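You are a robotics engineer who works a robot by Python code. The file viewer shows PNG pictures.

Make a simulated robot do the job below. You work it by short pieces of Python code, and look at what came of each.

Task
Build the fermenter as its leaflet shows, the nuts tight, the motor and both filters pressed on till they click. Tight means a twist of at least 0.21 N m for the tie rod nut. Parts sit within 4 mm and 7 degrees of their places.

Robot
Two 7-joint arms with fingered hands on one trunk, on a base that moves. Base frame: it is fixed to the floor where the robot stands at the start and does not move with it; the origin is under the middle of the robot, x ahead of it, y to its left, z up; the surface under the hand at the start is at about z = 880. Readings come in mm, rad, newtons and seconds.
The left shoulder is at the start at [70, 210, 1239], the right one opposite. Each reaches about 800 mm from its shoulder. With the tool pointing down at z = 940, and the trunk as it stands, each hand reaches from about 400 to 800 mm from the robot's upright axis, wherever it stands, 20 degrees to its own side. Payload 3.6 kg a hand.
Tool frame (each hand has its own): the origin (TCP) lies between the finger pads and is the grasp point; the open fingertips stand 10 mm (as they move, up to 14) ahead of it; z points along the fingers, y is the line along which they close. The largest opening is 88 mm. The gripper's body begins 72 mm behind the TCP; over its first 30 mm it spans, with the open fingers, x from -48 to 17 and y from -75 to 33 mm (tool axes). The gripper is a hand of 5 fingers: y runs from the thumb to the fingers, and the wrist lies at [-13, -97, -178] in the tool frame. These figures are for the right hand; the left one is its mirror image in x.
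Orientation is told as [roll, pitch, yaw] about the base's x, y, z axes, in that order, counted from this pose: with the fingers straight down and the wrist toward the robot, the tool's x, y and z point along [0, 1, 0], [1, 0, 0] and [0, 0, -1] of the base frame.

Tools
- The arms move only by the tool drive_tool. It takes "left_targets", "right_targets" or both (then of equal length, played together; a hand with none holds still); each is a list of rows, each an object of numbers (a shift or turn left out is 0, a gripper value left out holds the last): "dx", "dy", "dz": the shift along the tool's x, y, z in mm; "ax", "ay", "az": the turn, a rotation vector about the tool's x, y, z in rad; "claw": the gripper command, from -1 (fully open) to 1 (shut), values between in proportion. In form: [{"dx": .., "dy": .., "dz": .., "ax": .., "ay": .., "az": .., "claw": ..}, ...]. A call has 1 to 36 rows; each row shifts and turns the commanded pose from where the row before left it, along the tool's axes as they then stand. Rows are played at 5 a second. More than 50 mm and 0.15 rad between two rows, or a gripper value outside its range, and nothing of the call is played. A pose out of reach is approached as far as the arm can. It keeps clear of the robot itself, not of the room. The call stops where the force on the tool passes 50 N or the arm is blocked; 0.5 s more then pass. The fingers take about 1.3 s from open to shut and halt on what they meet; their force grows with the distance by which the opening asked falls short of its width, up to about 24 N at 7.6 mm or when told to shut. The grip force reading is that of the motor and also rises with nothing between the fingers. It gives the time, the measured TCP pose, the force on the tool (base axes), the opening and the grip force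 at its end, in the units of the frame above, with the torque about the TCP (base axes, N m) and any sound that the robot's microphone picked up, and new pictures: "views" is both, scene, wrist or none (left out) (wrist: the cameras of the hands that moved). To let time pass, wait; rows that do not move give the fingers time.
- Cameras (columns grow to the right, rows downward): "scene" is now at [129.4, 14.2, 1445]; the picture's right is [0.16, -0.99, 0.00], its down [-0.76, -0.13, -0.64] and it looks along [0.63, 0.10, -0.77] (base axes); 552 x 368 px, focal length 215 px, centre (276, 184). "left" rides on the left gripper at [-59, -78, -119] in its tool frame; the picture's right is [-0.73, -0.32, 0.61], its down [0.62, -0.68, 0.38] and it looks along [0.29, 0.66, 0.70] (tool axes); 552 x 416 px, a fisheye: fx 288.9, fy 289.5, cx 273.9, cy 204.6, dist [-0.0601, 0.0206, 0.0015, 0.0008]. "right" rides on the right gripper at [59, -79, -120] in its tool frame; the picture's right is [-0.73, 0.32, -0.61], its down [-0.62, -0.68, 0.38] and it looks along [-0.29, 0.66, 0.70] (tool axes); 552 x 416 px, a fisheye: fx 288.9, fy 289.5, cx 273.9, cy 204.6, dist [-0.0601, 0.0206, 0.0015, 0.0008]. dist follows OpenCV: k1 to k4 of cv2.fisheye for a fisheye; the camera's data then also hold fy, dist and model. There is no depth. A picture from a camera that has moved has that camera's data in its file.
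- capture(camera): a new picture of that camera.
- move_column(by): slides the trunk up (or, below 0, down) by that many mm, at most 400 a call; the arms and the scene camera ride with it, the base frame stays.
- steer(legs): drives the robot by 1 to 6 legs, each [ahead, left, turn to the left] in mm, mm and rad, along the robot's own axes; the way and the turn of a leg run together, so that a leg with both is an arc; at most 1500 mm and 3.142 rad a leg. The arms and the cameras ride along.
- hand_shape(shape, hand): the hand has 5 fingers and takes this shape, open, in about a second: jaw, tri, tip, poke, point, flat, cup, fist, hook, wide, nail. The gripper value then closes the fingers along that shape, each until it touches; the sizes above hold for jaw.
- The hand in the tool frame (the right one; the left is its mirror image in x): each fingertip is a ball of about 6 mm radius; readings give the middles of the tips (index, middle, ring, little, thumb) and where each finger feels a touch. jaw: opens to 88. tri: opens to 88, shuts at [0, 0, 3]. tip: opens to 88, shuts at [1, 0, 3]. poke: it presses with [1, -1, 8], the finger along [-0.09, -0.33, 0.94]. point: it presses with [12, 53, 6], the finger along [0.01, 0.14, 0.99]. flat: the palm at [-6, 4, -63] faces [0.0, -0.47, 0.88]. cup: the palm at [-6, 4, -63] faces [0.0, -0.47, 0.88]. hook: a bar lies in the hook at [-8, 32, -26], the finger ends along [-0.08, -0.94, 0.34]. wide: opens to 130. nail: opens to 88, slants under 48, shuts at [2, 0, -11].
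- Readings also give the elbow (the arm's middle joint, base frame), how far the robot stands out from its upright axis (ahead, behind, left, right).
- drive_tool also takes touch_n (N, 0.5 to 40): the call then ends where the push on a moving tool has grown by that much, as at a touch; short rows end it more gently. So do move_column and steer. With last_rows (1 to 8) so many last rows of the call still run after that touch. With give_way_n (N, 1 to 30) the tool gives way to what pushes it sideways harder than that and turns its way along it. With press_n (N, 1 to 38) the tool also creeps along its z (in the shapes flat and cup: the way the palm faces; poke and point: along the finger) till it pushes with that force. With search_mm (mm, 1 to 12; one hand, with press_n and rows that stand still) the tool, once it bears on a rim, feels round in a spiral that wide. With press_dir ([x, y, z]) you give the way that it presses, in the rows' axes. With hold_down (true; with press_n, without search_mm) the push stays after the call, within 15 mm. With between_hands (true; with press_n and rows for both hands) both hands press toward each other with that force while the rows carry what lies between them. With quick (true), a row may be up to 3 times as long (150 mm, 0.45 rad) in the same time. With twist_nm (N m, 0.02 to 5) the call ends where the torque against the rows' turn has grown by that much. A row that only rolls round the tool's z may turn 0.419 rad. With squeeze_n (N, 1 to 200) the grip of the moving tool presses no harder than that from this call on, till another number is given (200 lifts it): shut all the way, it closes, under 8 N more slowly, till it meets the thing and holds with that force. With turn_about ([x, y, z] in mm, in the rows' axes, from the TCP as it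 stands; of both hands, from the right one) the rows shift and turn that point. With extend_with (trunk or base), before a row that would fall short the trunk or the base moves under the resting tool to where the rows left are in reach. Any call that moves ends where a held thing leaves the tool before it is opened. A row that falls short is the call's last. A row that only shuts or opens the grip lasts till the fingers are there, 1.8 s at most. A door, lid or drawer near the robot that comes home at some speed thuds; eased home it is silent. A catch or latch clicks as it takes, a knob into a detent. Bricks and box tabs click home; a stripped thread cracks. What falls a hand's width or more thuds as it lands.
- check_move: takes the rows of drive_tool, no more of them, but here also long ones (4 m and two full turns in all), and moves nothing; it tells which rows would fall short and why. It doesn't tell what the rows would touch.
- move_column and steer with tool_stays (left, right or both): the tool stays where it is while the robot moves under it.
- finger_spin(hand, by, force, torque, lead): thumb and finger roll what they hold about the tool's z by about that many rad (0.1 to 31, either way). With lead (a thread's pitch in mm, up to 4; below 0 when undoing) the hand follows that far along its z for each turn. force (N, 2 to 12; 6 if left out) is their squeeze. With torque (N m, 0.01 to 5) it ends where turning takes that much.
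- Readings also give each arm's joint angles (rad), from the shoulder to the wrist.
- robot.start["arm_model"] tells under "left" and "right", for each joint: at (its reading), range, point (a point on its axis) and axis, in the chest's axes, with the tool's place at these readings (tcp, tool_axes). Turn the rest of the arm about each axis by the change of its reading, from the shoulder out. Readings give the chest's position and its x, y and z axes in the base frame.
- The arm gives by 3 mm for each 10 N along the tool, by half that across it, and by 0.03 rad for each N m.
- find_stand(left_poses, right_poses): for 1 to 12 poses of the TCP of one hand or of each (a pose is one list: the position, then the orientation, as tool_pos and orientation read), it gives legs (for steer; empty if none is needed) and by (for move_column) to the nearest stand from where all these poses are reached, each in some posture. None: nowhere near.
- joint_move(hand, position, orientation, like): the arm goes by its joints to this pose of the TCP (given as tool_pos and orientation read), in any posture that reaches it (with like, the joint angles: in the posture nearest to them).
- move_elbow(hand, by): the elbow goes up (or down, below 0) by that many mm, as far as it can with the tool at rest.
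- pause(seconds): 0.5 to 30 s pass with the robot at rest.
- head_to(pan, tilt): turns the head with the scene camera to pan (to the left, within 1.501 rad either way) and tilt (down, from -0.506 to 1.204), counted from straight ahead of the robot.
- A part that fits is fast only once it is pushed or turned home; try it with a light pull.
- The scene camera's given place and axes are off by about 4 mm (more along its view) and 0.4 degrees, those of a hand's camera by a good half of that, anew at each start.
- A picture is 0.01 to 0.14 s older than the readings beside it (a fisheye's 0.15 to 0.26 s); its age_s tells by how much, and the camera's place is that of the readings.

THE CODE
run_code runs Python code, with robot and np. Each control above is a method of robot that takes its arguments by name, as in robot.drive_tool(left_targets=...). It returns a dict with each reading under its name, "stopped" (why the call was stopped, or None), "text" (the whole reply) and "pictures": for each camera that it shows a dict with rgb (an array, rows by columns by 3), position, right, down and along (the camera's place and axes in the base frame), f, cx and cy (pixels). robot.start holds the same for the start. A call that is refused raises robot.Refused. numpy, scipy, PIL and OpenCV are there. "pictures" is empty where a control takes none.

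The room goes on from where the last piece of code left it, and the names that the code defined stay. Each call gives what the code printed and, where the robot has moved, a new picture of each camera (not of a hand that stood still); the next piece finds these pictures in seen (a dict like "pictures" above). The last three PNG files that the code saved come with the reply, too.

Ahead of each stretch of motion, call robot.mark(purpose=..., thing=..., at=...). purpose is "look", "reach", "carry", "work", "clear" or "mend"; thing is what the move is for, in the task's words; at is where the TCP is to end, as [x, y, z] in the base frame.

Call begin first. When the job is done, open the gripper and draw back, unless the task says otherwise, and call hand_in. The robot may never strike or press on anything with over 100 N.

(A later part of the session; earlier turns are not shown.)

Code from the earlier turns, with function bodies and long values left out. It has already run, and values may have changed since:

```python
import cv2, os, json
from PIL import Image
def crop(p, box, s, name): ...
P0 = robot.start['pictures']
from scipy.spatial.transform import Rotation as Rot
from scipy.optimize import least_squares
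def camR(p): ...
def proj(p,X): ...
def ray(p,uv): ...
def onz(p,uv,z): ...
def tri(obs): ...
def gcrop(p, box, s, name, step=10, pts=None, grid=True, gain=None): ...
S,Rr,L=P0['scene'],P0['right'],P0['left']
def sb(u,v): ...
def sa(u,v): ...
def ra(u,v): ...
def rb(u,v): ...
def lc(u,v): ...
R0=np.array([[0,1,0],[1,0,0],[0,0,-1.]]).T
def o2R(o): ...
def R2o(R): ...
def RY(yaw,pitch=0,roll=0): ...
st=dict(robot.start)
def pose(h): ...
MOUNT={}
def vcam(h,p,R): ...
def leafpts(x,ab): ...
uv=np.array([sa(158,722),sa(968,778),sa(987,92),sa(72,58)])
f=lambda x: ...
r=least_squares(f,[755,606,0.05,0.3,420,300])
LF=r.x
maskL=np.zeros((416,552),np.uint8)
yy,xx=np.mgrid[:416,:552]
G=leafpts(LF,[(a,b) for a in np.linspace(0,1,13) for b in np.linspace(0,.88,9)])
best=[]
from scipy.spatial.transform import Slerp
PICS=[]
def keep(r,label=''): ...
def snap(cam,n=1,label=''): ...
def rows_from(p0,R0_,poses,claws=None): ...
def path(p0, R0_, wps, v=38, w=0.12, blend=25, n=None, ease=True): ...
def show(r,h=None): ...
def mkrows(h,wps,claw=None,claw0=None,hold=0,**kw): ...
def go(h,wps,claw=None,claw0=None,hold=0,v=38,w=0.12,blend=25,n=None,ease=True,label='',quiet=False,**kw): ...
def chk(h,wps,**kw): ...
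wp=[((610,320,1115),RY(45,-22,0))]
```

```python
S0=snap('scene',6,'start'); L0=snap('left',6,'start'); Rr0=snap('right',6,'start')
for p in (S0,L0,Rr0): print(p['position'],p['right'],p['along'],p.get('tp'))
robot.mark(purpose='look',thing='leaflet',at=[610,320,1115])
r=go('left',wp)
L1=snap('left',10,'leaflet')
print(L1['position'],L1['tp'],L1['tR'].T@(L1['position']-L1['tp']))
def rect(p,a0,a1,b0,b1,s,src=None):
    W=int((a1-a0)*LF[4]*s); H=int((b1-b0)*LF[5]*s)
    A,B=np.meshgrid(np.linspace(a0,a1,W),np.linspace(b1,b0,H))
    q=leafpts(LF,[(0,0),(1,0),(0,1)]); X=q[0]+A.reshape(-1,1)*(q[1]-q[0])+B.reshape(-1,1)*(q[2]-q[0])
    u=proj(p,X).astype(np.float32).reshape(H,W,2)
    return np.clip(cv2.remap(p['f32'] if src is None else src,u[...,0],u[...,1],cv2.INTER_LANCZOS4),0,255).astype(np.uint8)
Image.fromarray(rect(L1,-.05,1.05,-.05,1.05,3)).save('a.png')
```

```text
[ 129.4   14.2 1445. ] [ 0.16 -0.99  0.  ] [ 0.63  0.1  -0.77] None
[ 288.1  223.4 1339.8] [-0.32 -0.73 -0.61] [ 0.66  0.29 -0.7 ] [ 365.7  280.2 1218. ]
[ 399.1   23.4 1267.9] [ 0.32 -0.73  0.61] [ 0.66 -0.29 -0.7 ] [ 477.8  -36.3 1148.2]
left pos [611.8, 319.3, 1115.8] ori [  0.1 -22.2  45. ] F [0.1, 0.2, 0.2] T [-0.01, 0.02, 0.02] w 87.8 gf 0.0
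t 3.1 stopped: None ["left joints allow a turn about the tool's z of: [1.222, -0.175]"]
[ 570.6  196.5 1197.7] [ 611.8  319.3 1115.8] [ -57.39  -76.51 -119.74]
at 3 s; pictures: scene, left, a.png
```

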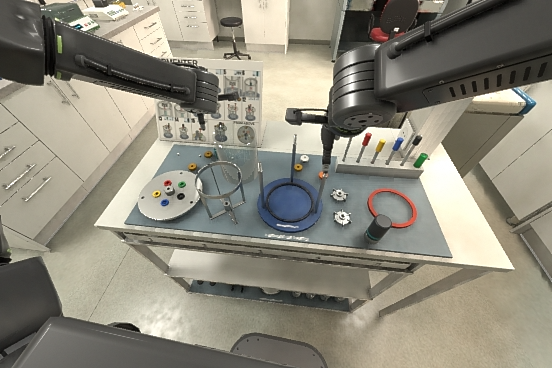

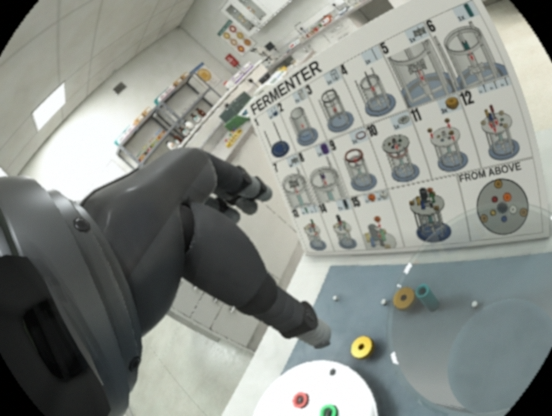

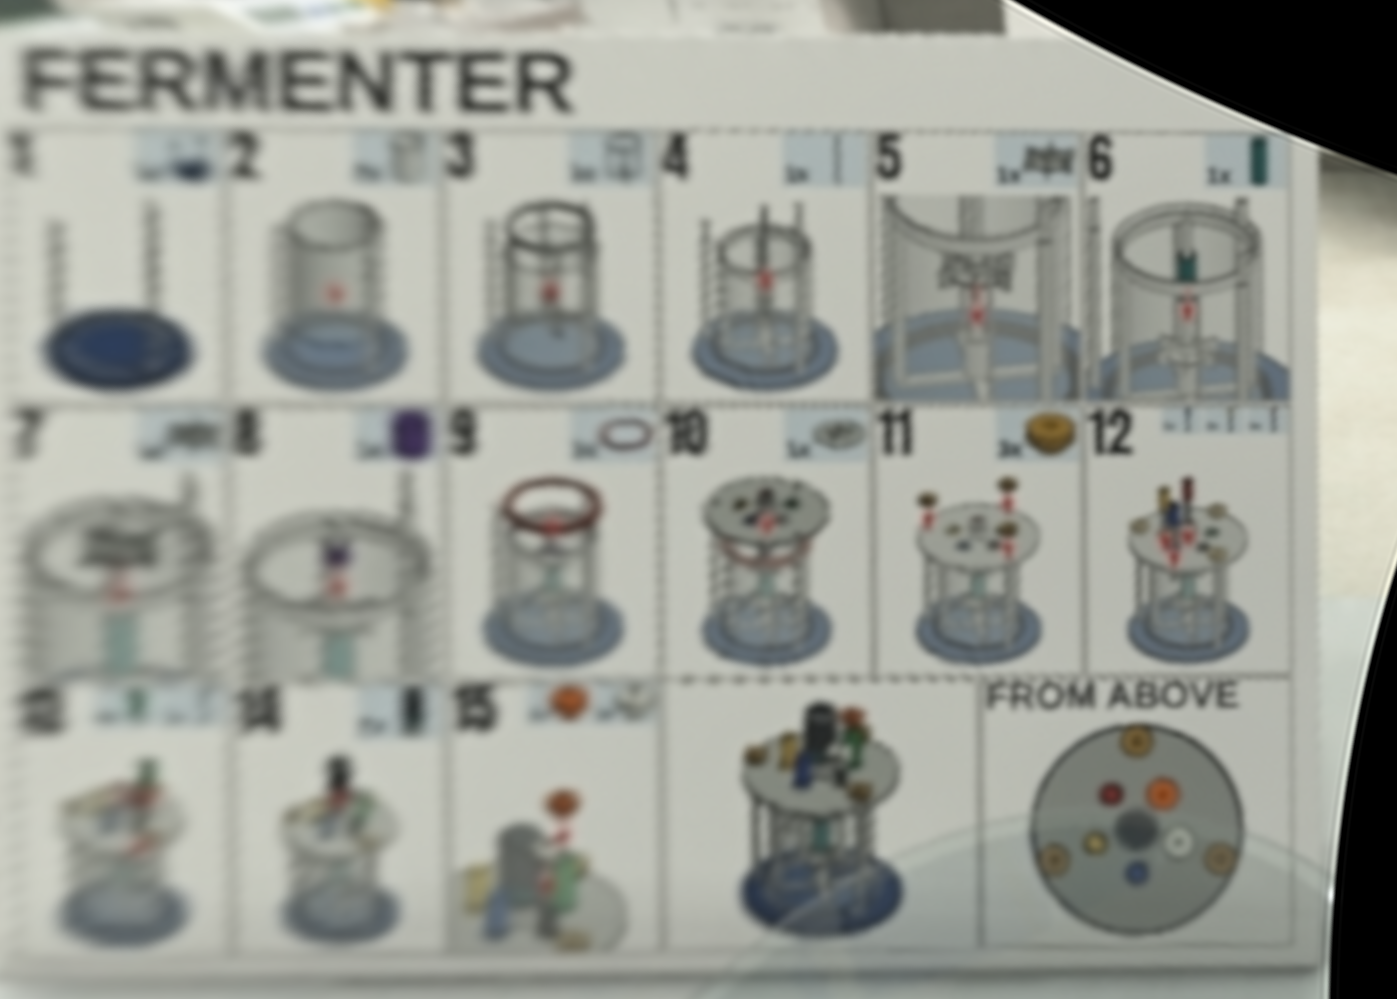

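```python
def deconv(im,sig=1.1,k=0.004):
    pad=16; a=cv2.copyMakeBorder(im.astype(np.float32),pad,pad,pad,pad,cv2.BORDER_REFLECT)
    fy=np.fft.fftfreq(a.shape[0])[:,None]; fx=np.fft.fftfreq(a.shape[1])[None]
    H=np.exp(-2*np.pi**2*sig**2*(fx**2+fy**2)); W=H*(1+k)/(H*H+k)
    o=np.real(np.fft.ifft2(np.fft.fft2(a,axes=(0,1))*W[...,None],axes=(0,1)))
    return o[pad:-pad,pad:-pad].astype(np.float32)
L1b=snap('left',40,'leaflet')
D=deconv(L1b['f32'],1.0,0.003)
Image.fromarray(rect(L1b,0,.53,0,.9,5,D)).save('a.png')
Image.fromarray(rect(L1b,.47,1,0,.9,5,D)).save('b.png')
q=dict(L1b); q['rgb']=np.clip(D,0,255).astype(np.uint8)
gcrop(q,(290,200,552,416),5,'c.png',20)
```

```text
at 3 s; pictures: a.png, b.png, c.png
```

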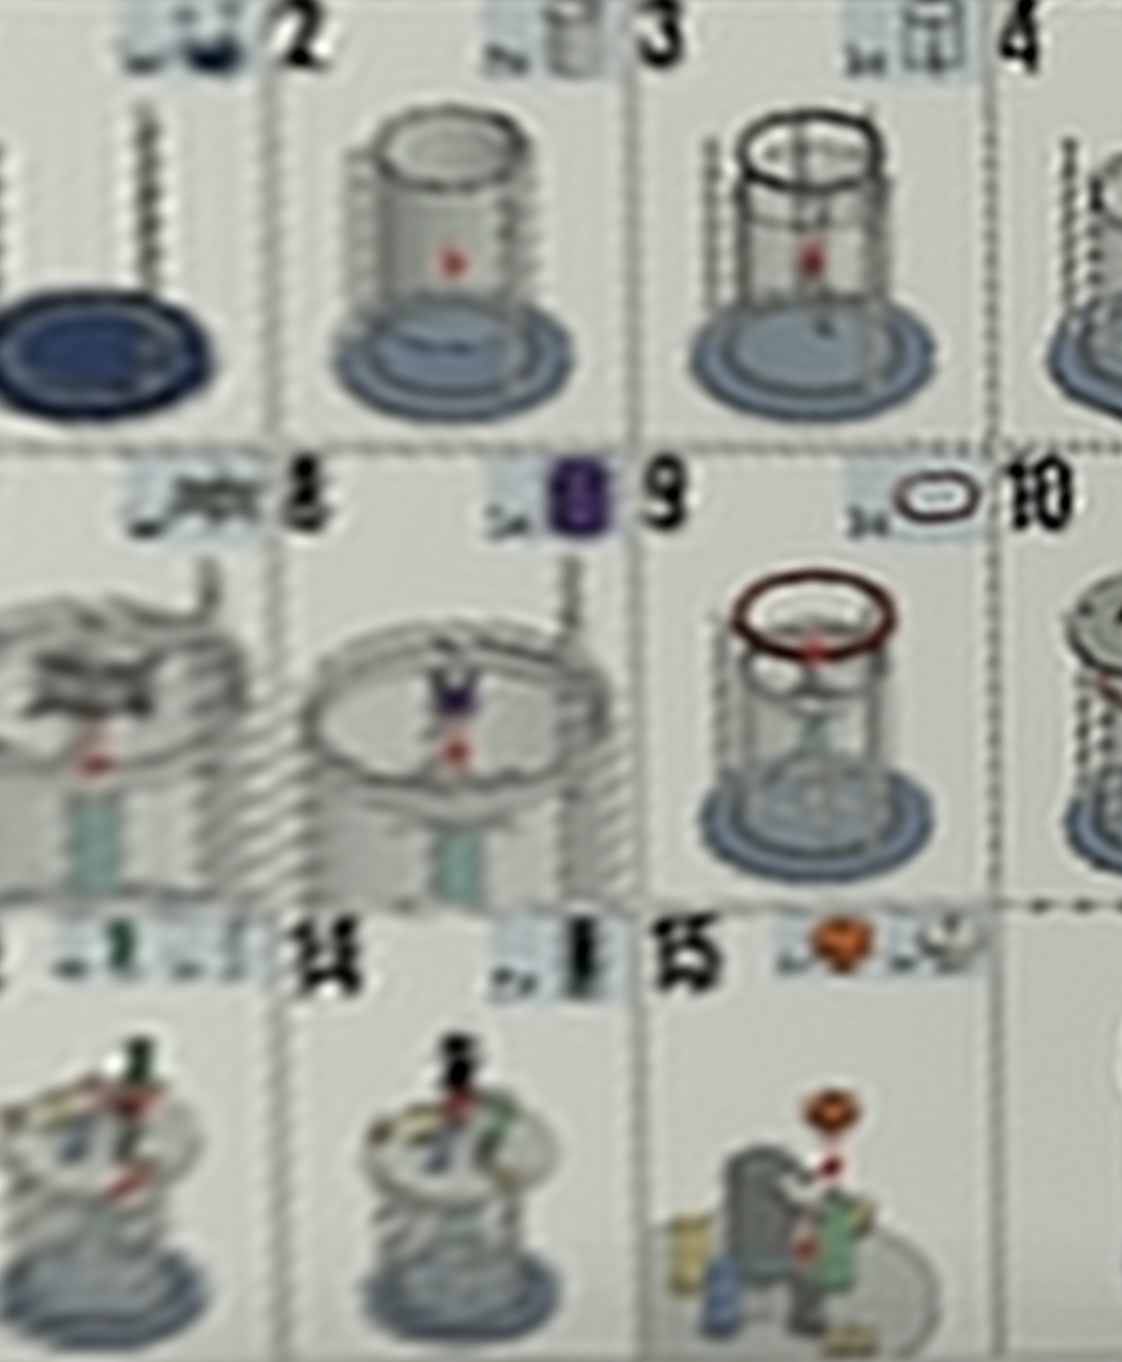

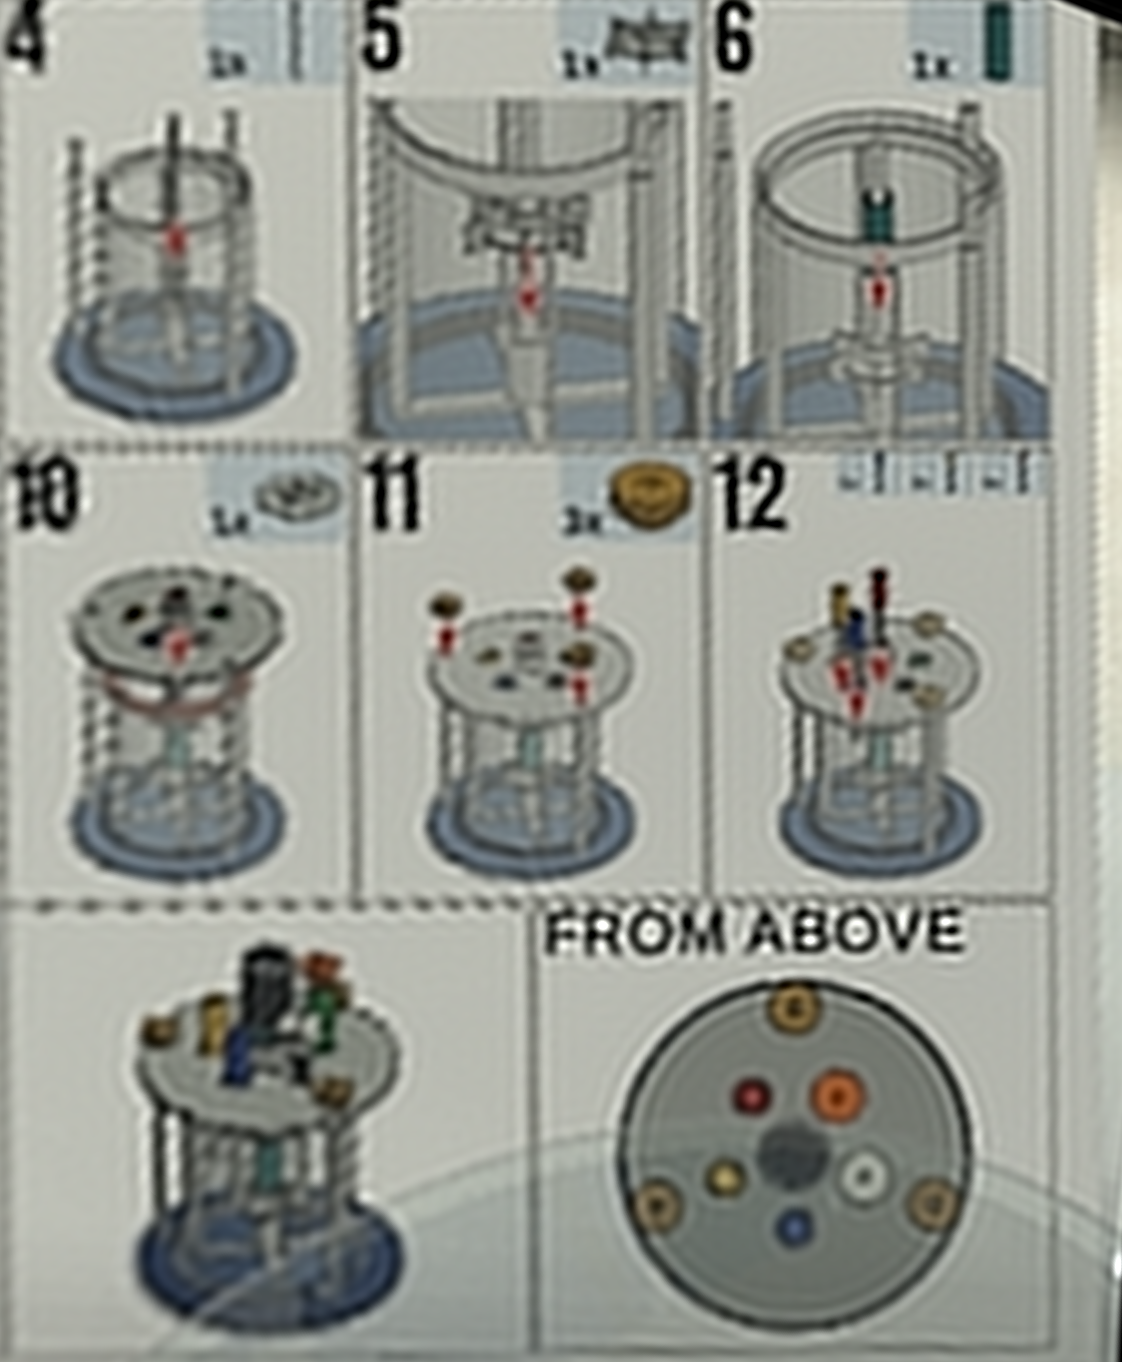

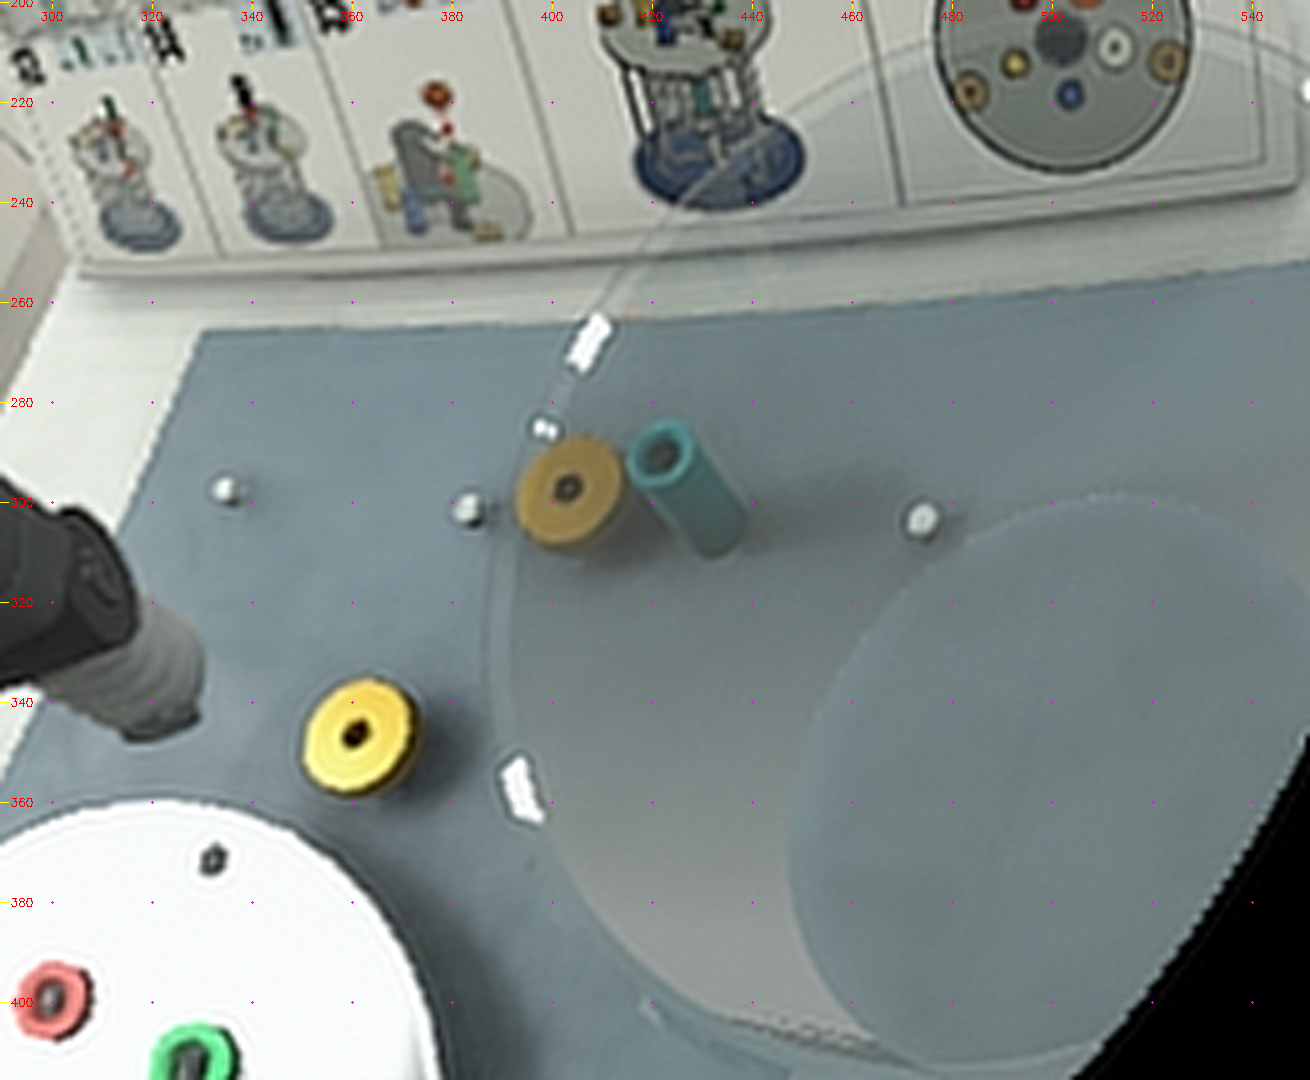

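```python
S1=snap('scene',10,'leaflet')
for nm,p in (('S0',S0),('S1',S1),('L0',L0),('R0',Rr0),('L1',L1b)):
    hsv=cv2.cvtColor(p['rgb'],cv2.COLOR_RGB2HSV)
    m=((hsv[...,0]>=124)&(hsv[...,0]<=155)&(hsv[...,1]>55)&(hsv[...,2]>30)).astype(np.uint8)
    n,lab,stt,cen=cv2.connectedComponentsWithStats(m)
    print(nm,[(cen[i].round(0).tolist(),int(stt[i,4])) for i in range(1,n)])
gcrop(S1,(0,0,552,368),2.5,'a.png',20,grid=False)
gcrop(Rr0,(0,0,552,416),2.5,'b.png',20,grid=False)
gcrop(L0,(380,0,552,130),7,'c.png',20,grid=False)
```

```text
S0 [([186.0, 96.0], 5)]
S1 []
L0 []
R0 [([443.0, 42.0], 1), ([452.0, 42.0], 1), ([446.0, 46.0], 2), ([441.0, 48.0], 1)]
L1 [([324.0, 148.0], 36)]
at 3 s; pictures: a.png, b.png, c.png
```

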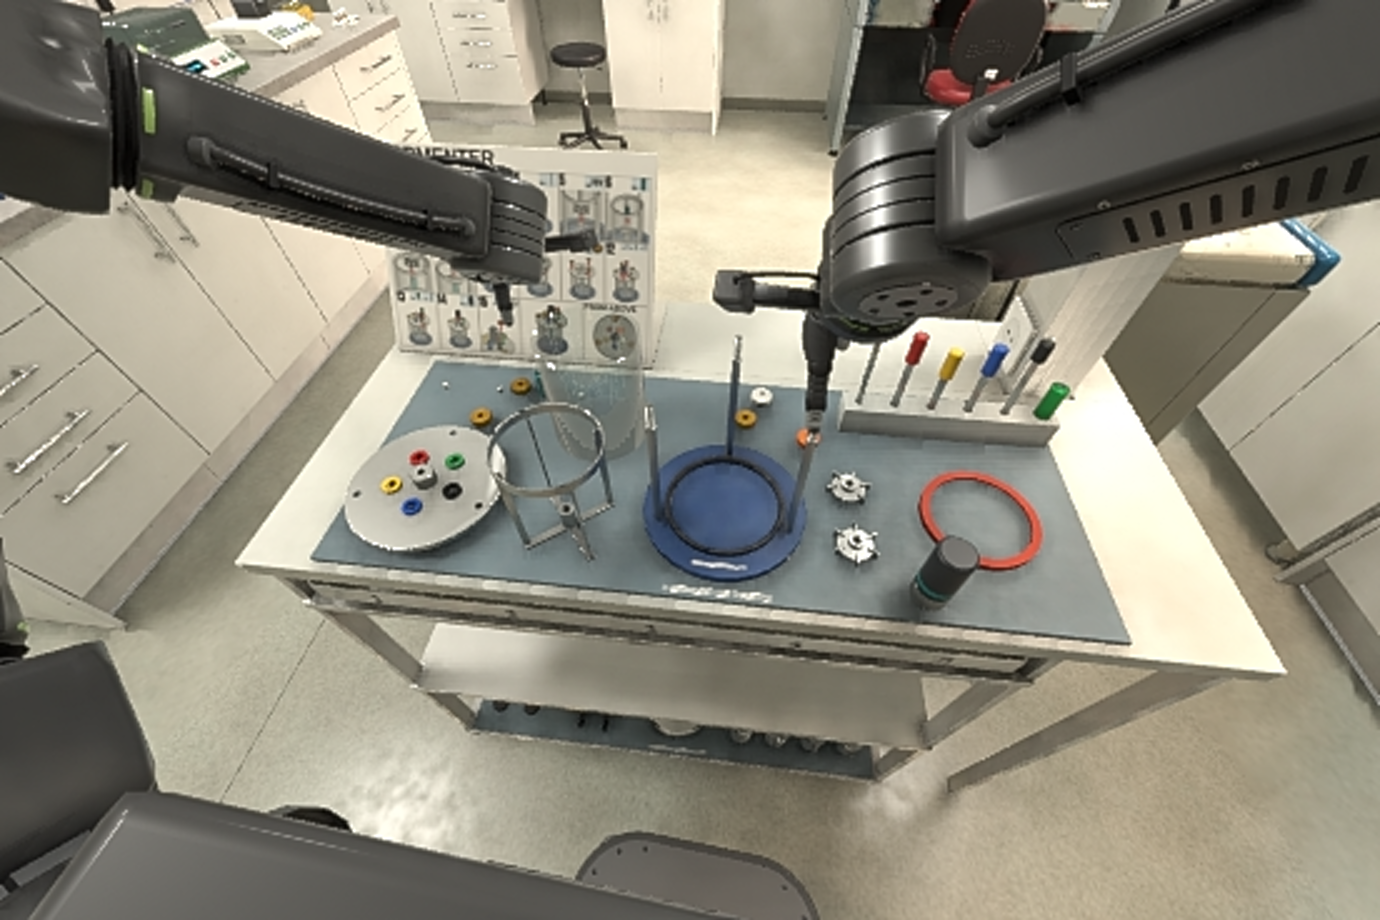

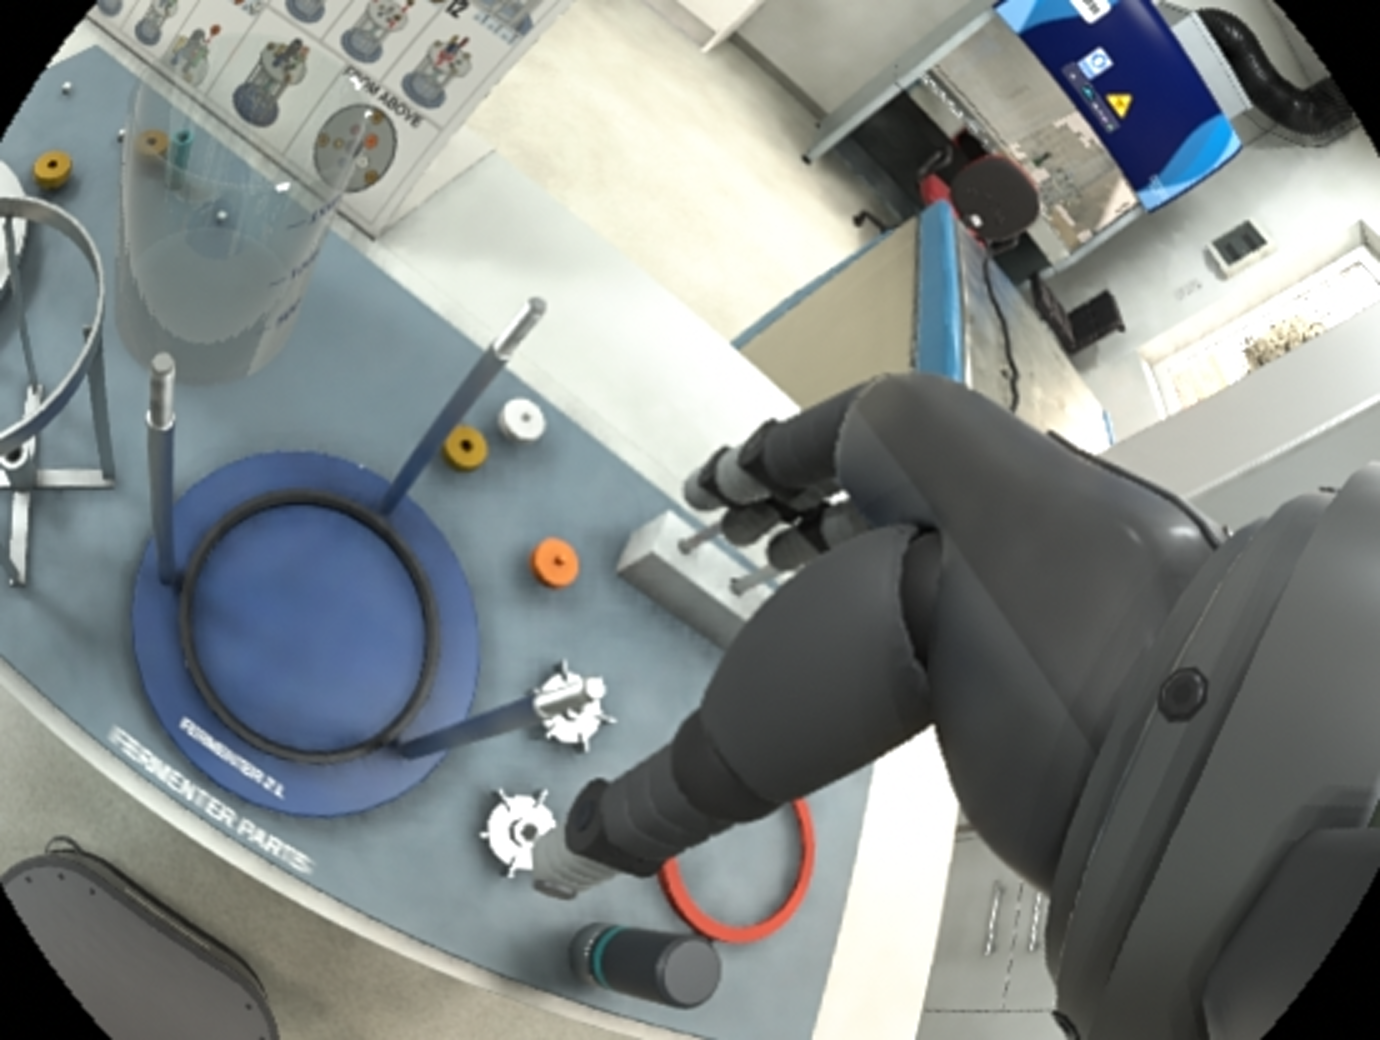

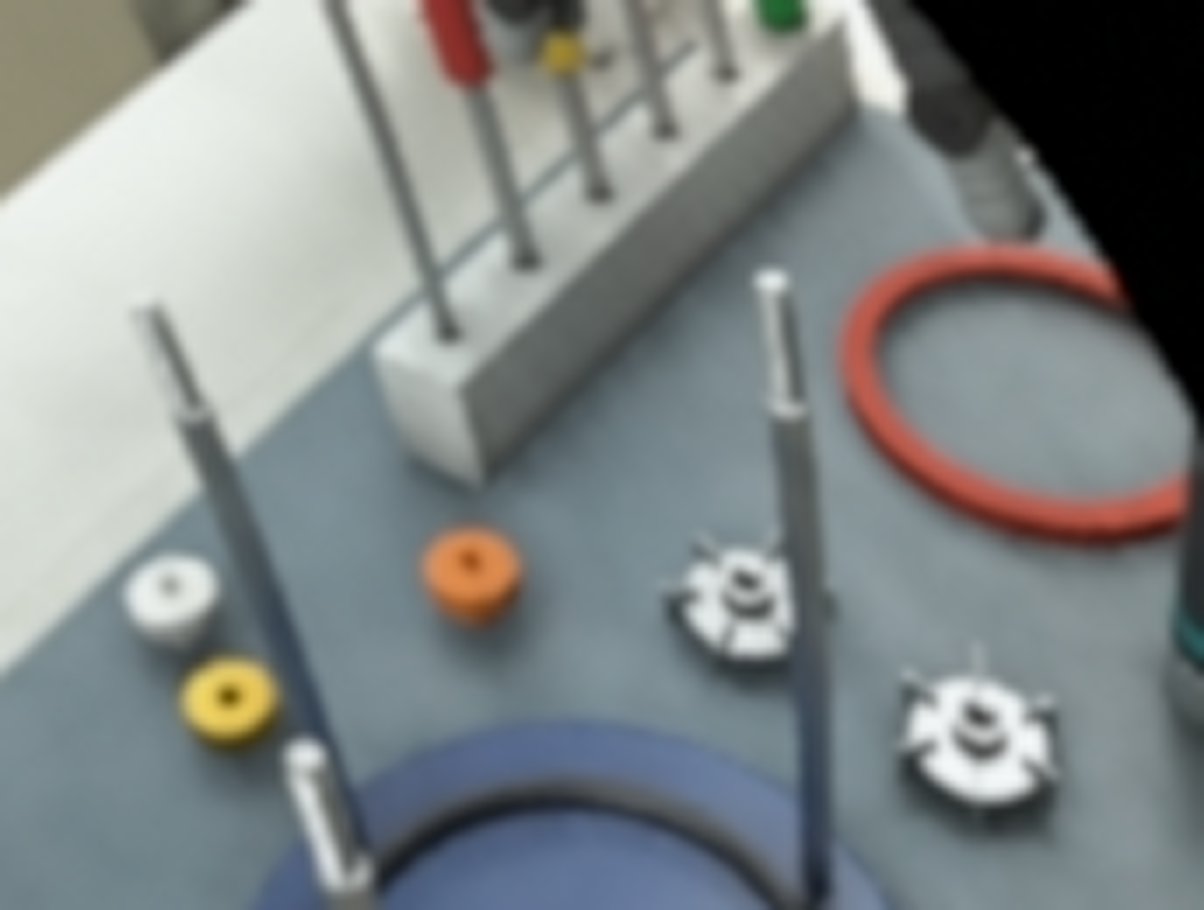

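```python
def ortho(p,z,xr=(350,850),yr=(-520,620),s=1.2,src=None,grid=50):
    ys=np.arange(yr[1],yr[0],-1/s); xs=np.arange(xr[1],xr[0],-1/s)
    Y,X=np.meshgrid(ys,xs); u=proj(p,np.c_[X.ravel(),Y.ravel(),np.full(X.size,z)]).astype(np.float32).reshape(*X.shape,2)
    im=np.clip(cv2.remap((p['f32'] if 'f32' in p else p['rgb'].astype(np.float32)) if src is None else src,u[...,0],u[...,1],cv2.INTER_CUBIC),0,255).astype(np.uint8)
    if grid:
        for x in range(int(np.ceil(xr[0]/grid))*grid,int(xr[1]),grid):
            cv2.putText(im,str(x),(2,int((xr[1]-x)*s)+4),0,.4,(255,0,0),1)
            for y in range(int(np.ceil(yr[0]/grid))*grid,int(yr[1]),grid):
                cv2.circle(im,(int(round((yr[1]-y)*s)),int(round((xr[1]-x)*s))),1,(255,0,255),-1)
        for y in range(int(np.ceil(yr[0]/grid))*grid,int(yr[1]),grid): cv2.putText(im,str(y),(int((yr[1]-y)*s)-12,12),0,.4,(255,0,0),1)
    return im
Image.fromarray(np.vstack([ortho(p,885,s=1) for p in (S1,Rr0,L0)])).save('a.png')
gcrop(S1,(170,265,370,320),7,'b.png',grid=False,gain=.55)
gcrop(S1,(100,215,440,285),4,'c.png',grid=False,gain=.8)
```

```text
at 3 s; pictures: a.png, b.png, c.png
```

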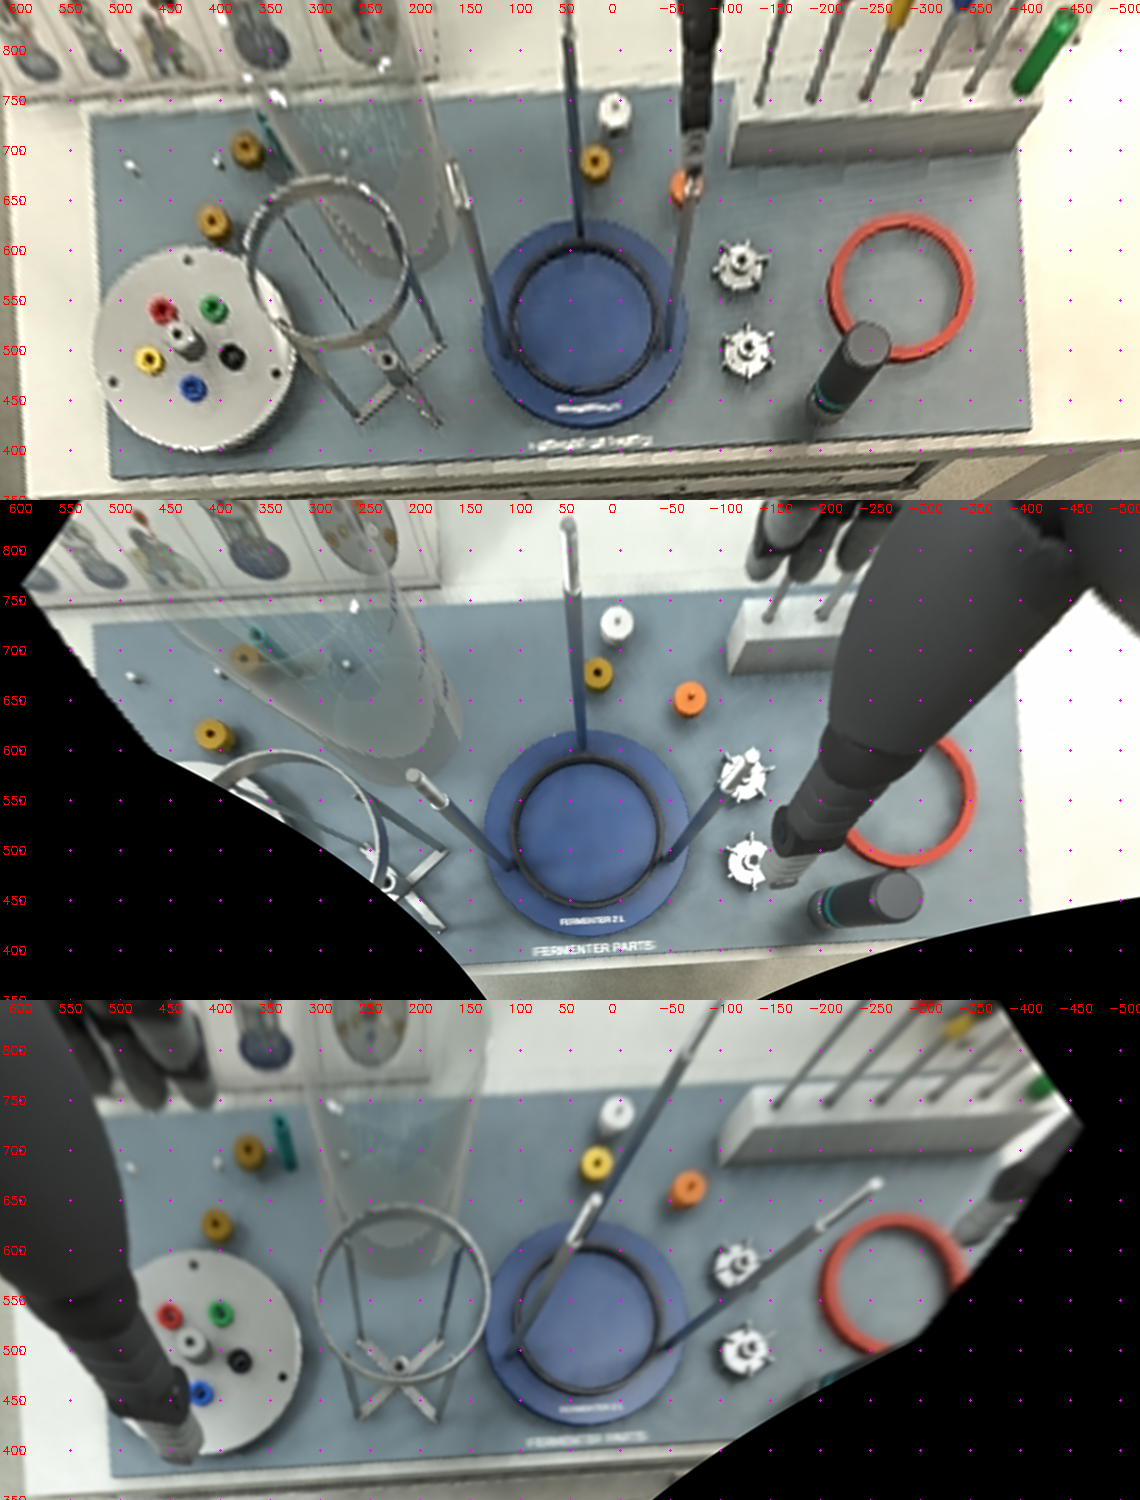

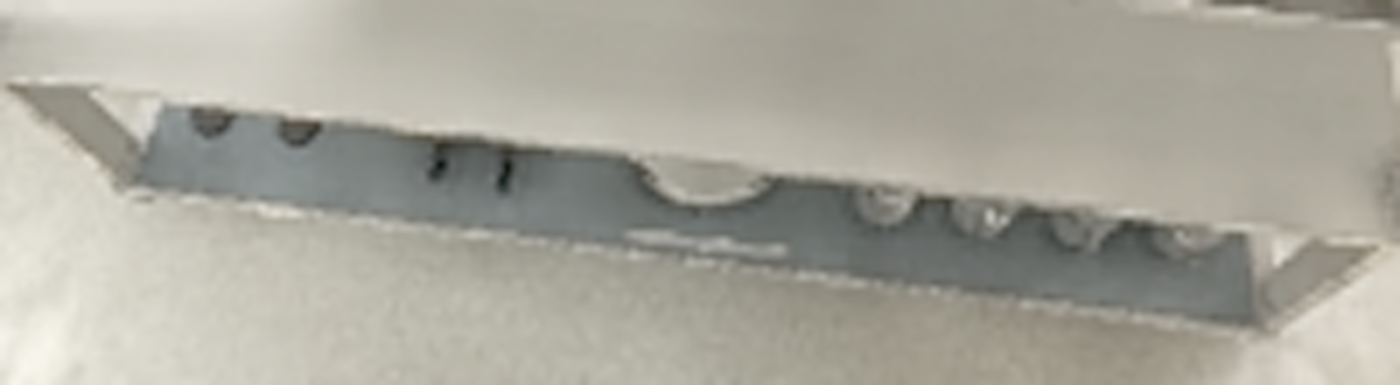

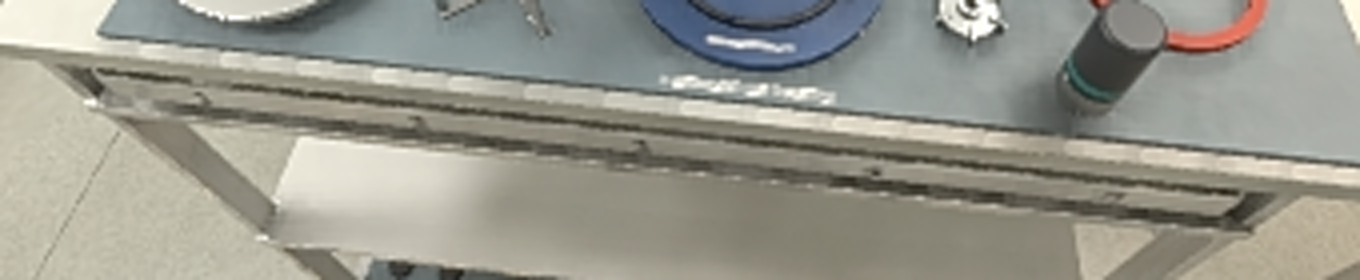

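```python
q=dict(L0); L0d=deconv(snap('scene',1)['f32'],0.1,0.01) if False else deconv(L0['f32'],1.0,0.01); q['rgb']=np.clip(L0d,0,255).astype(np.uint8)
gcrop(q,(300,120,552,416),4,'a.png',grid=False,gain=.7)
gcrop(q,(400,0,552,100),8,'b.png',grid=False,gain=.7)
gcrop(S1,(320,110,460,180),10,'c.png',grid=False)
```

```text
at 3 s; pictures: a.png, b.png, c.png
```

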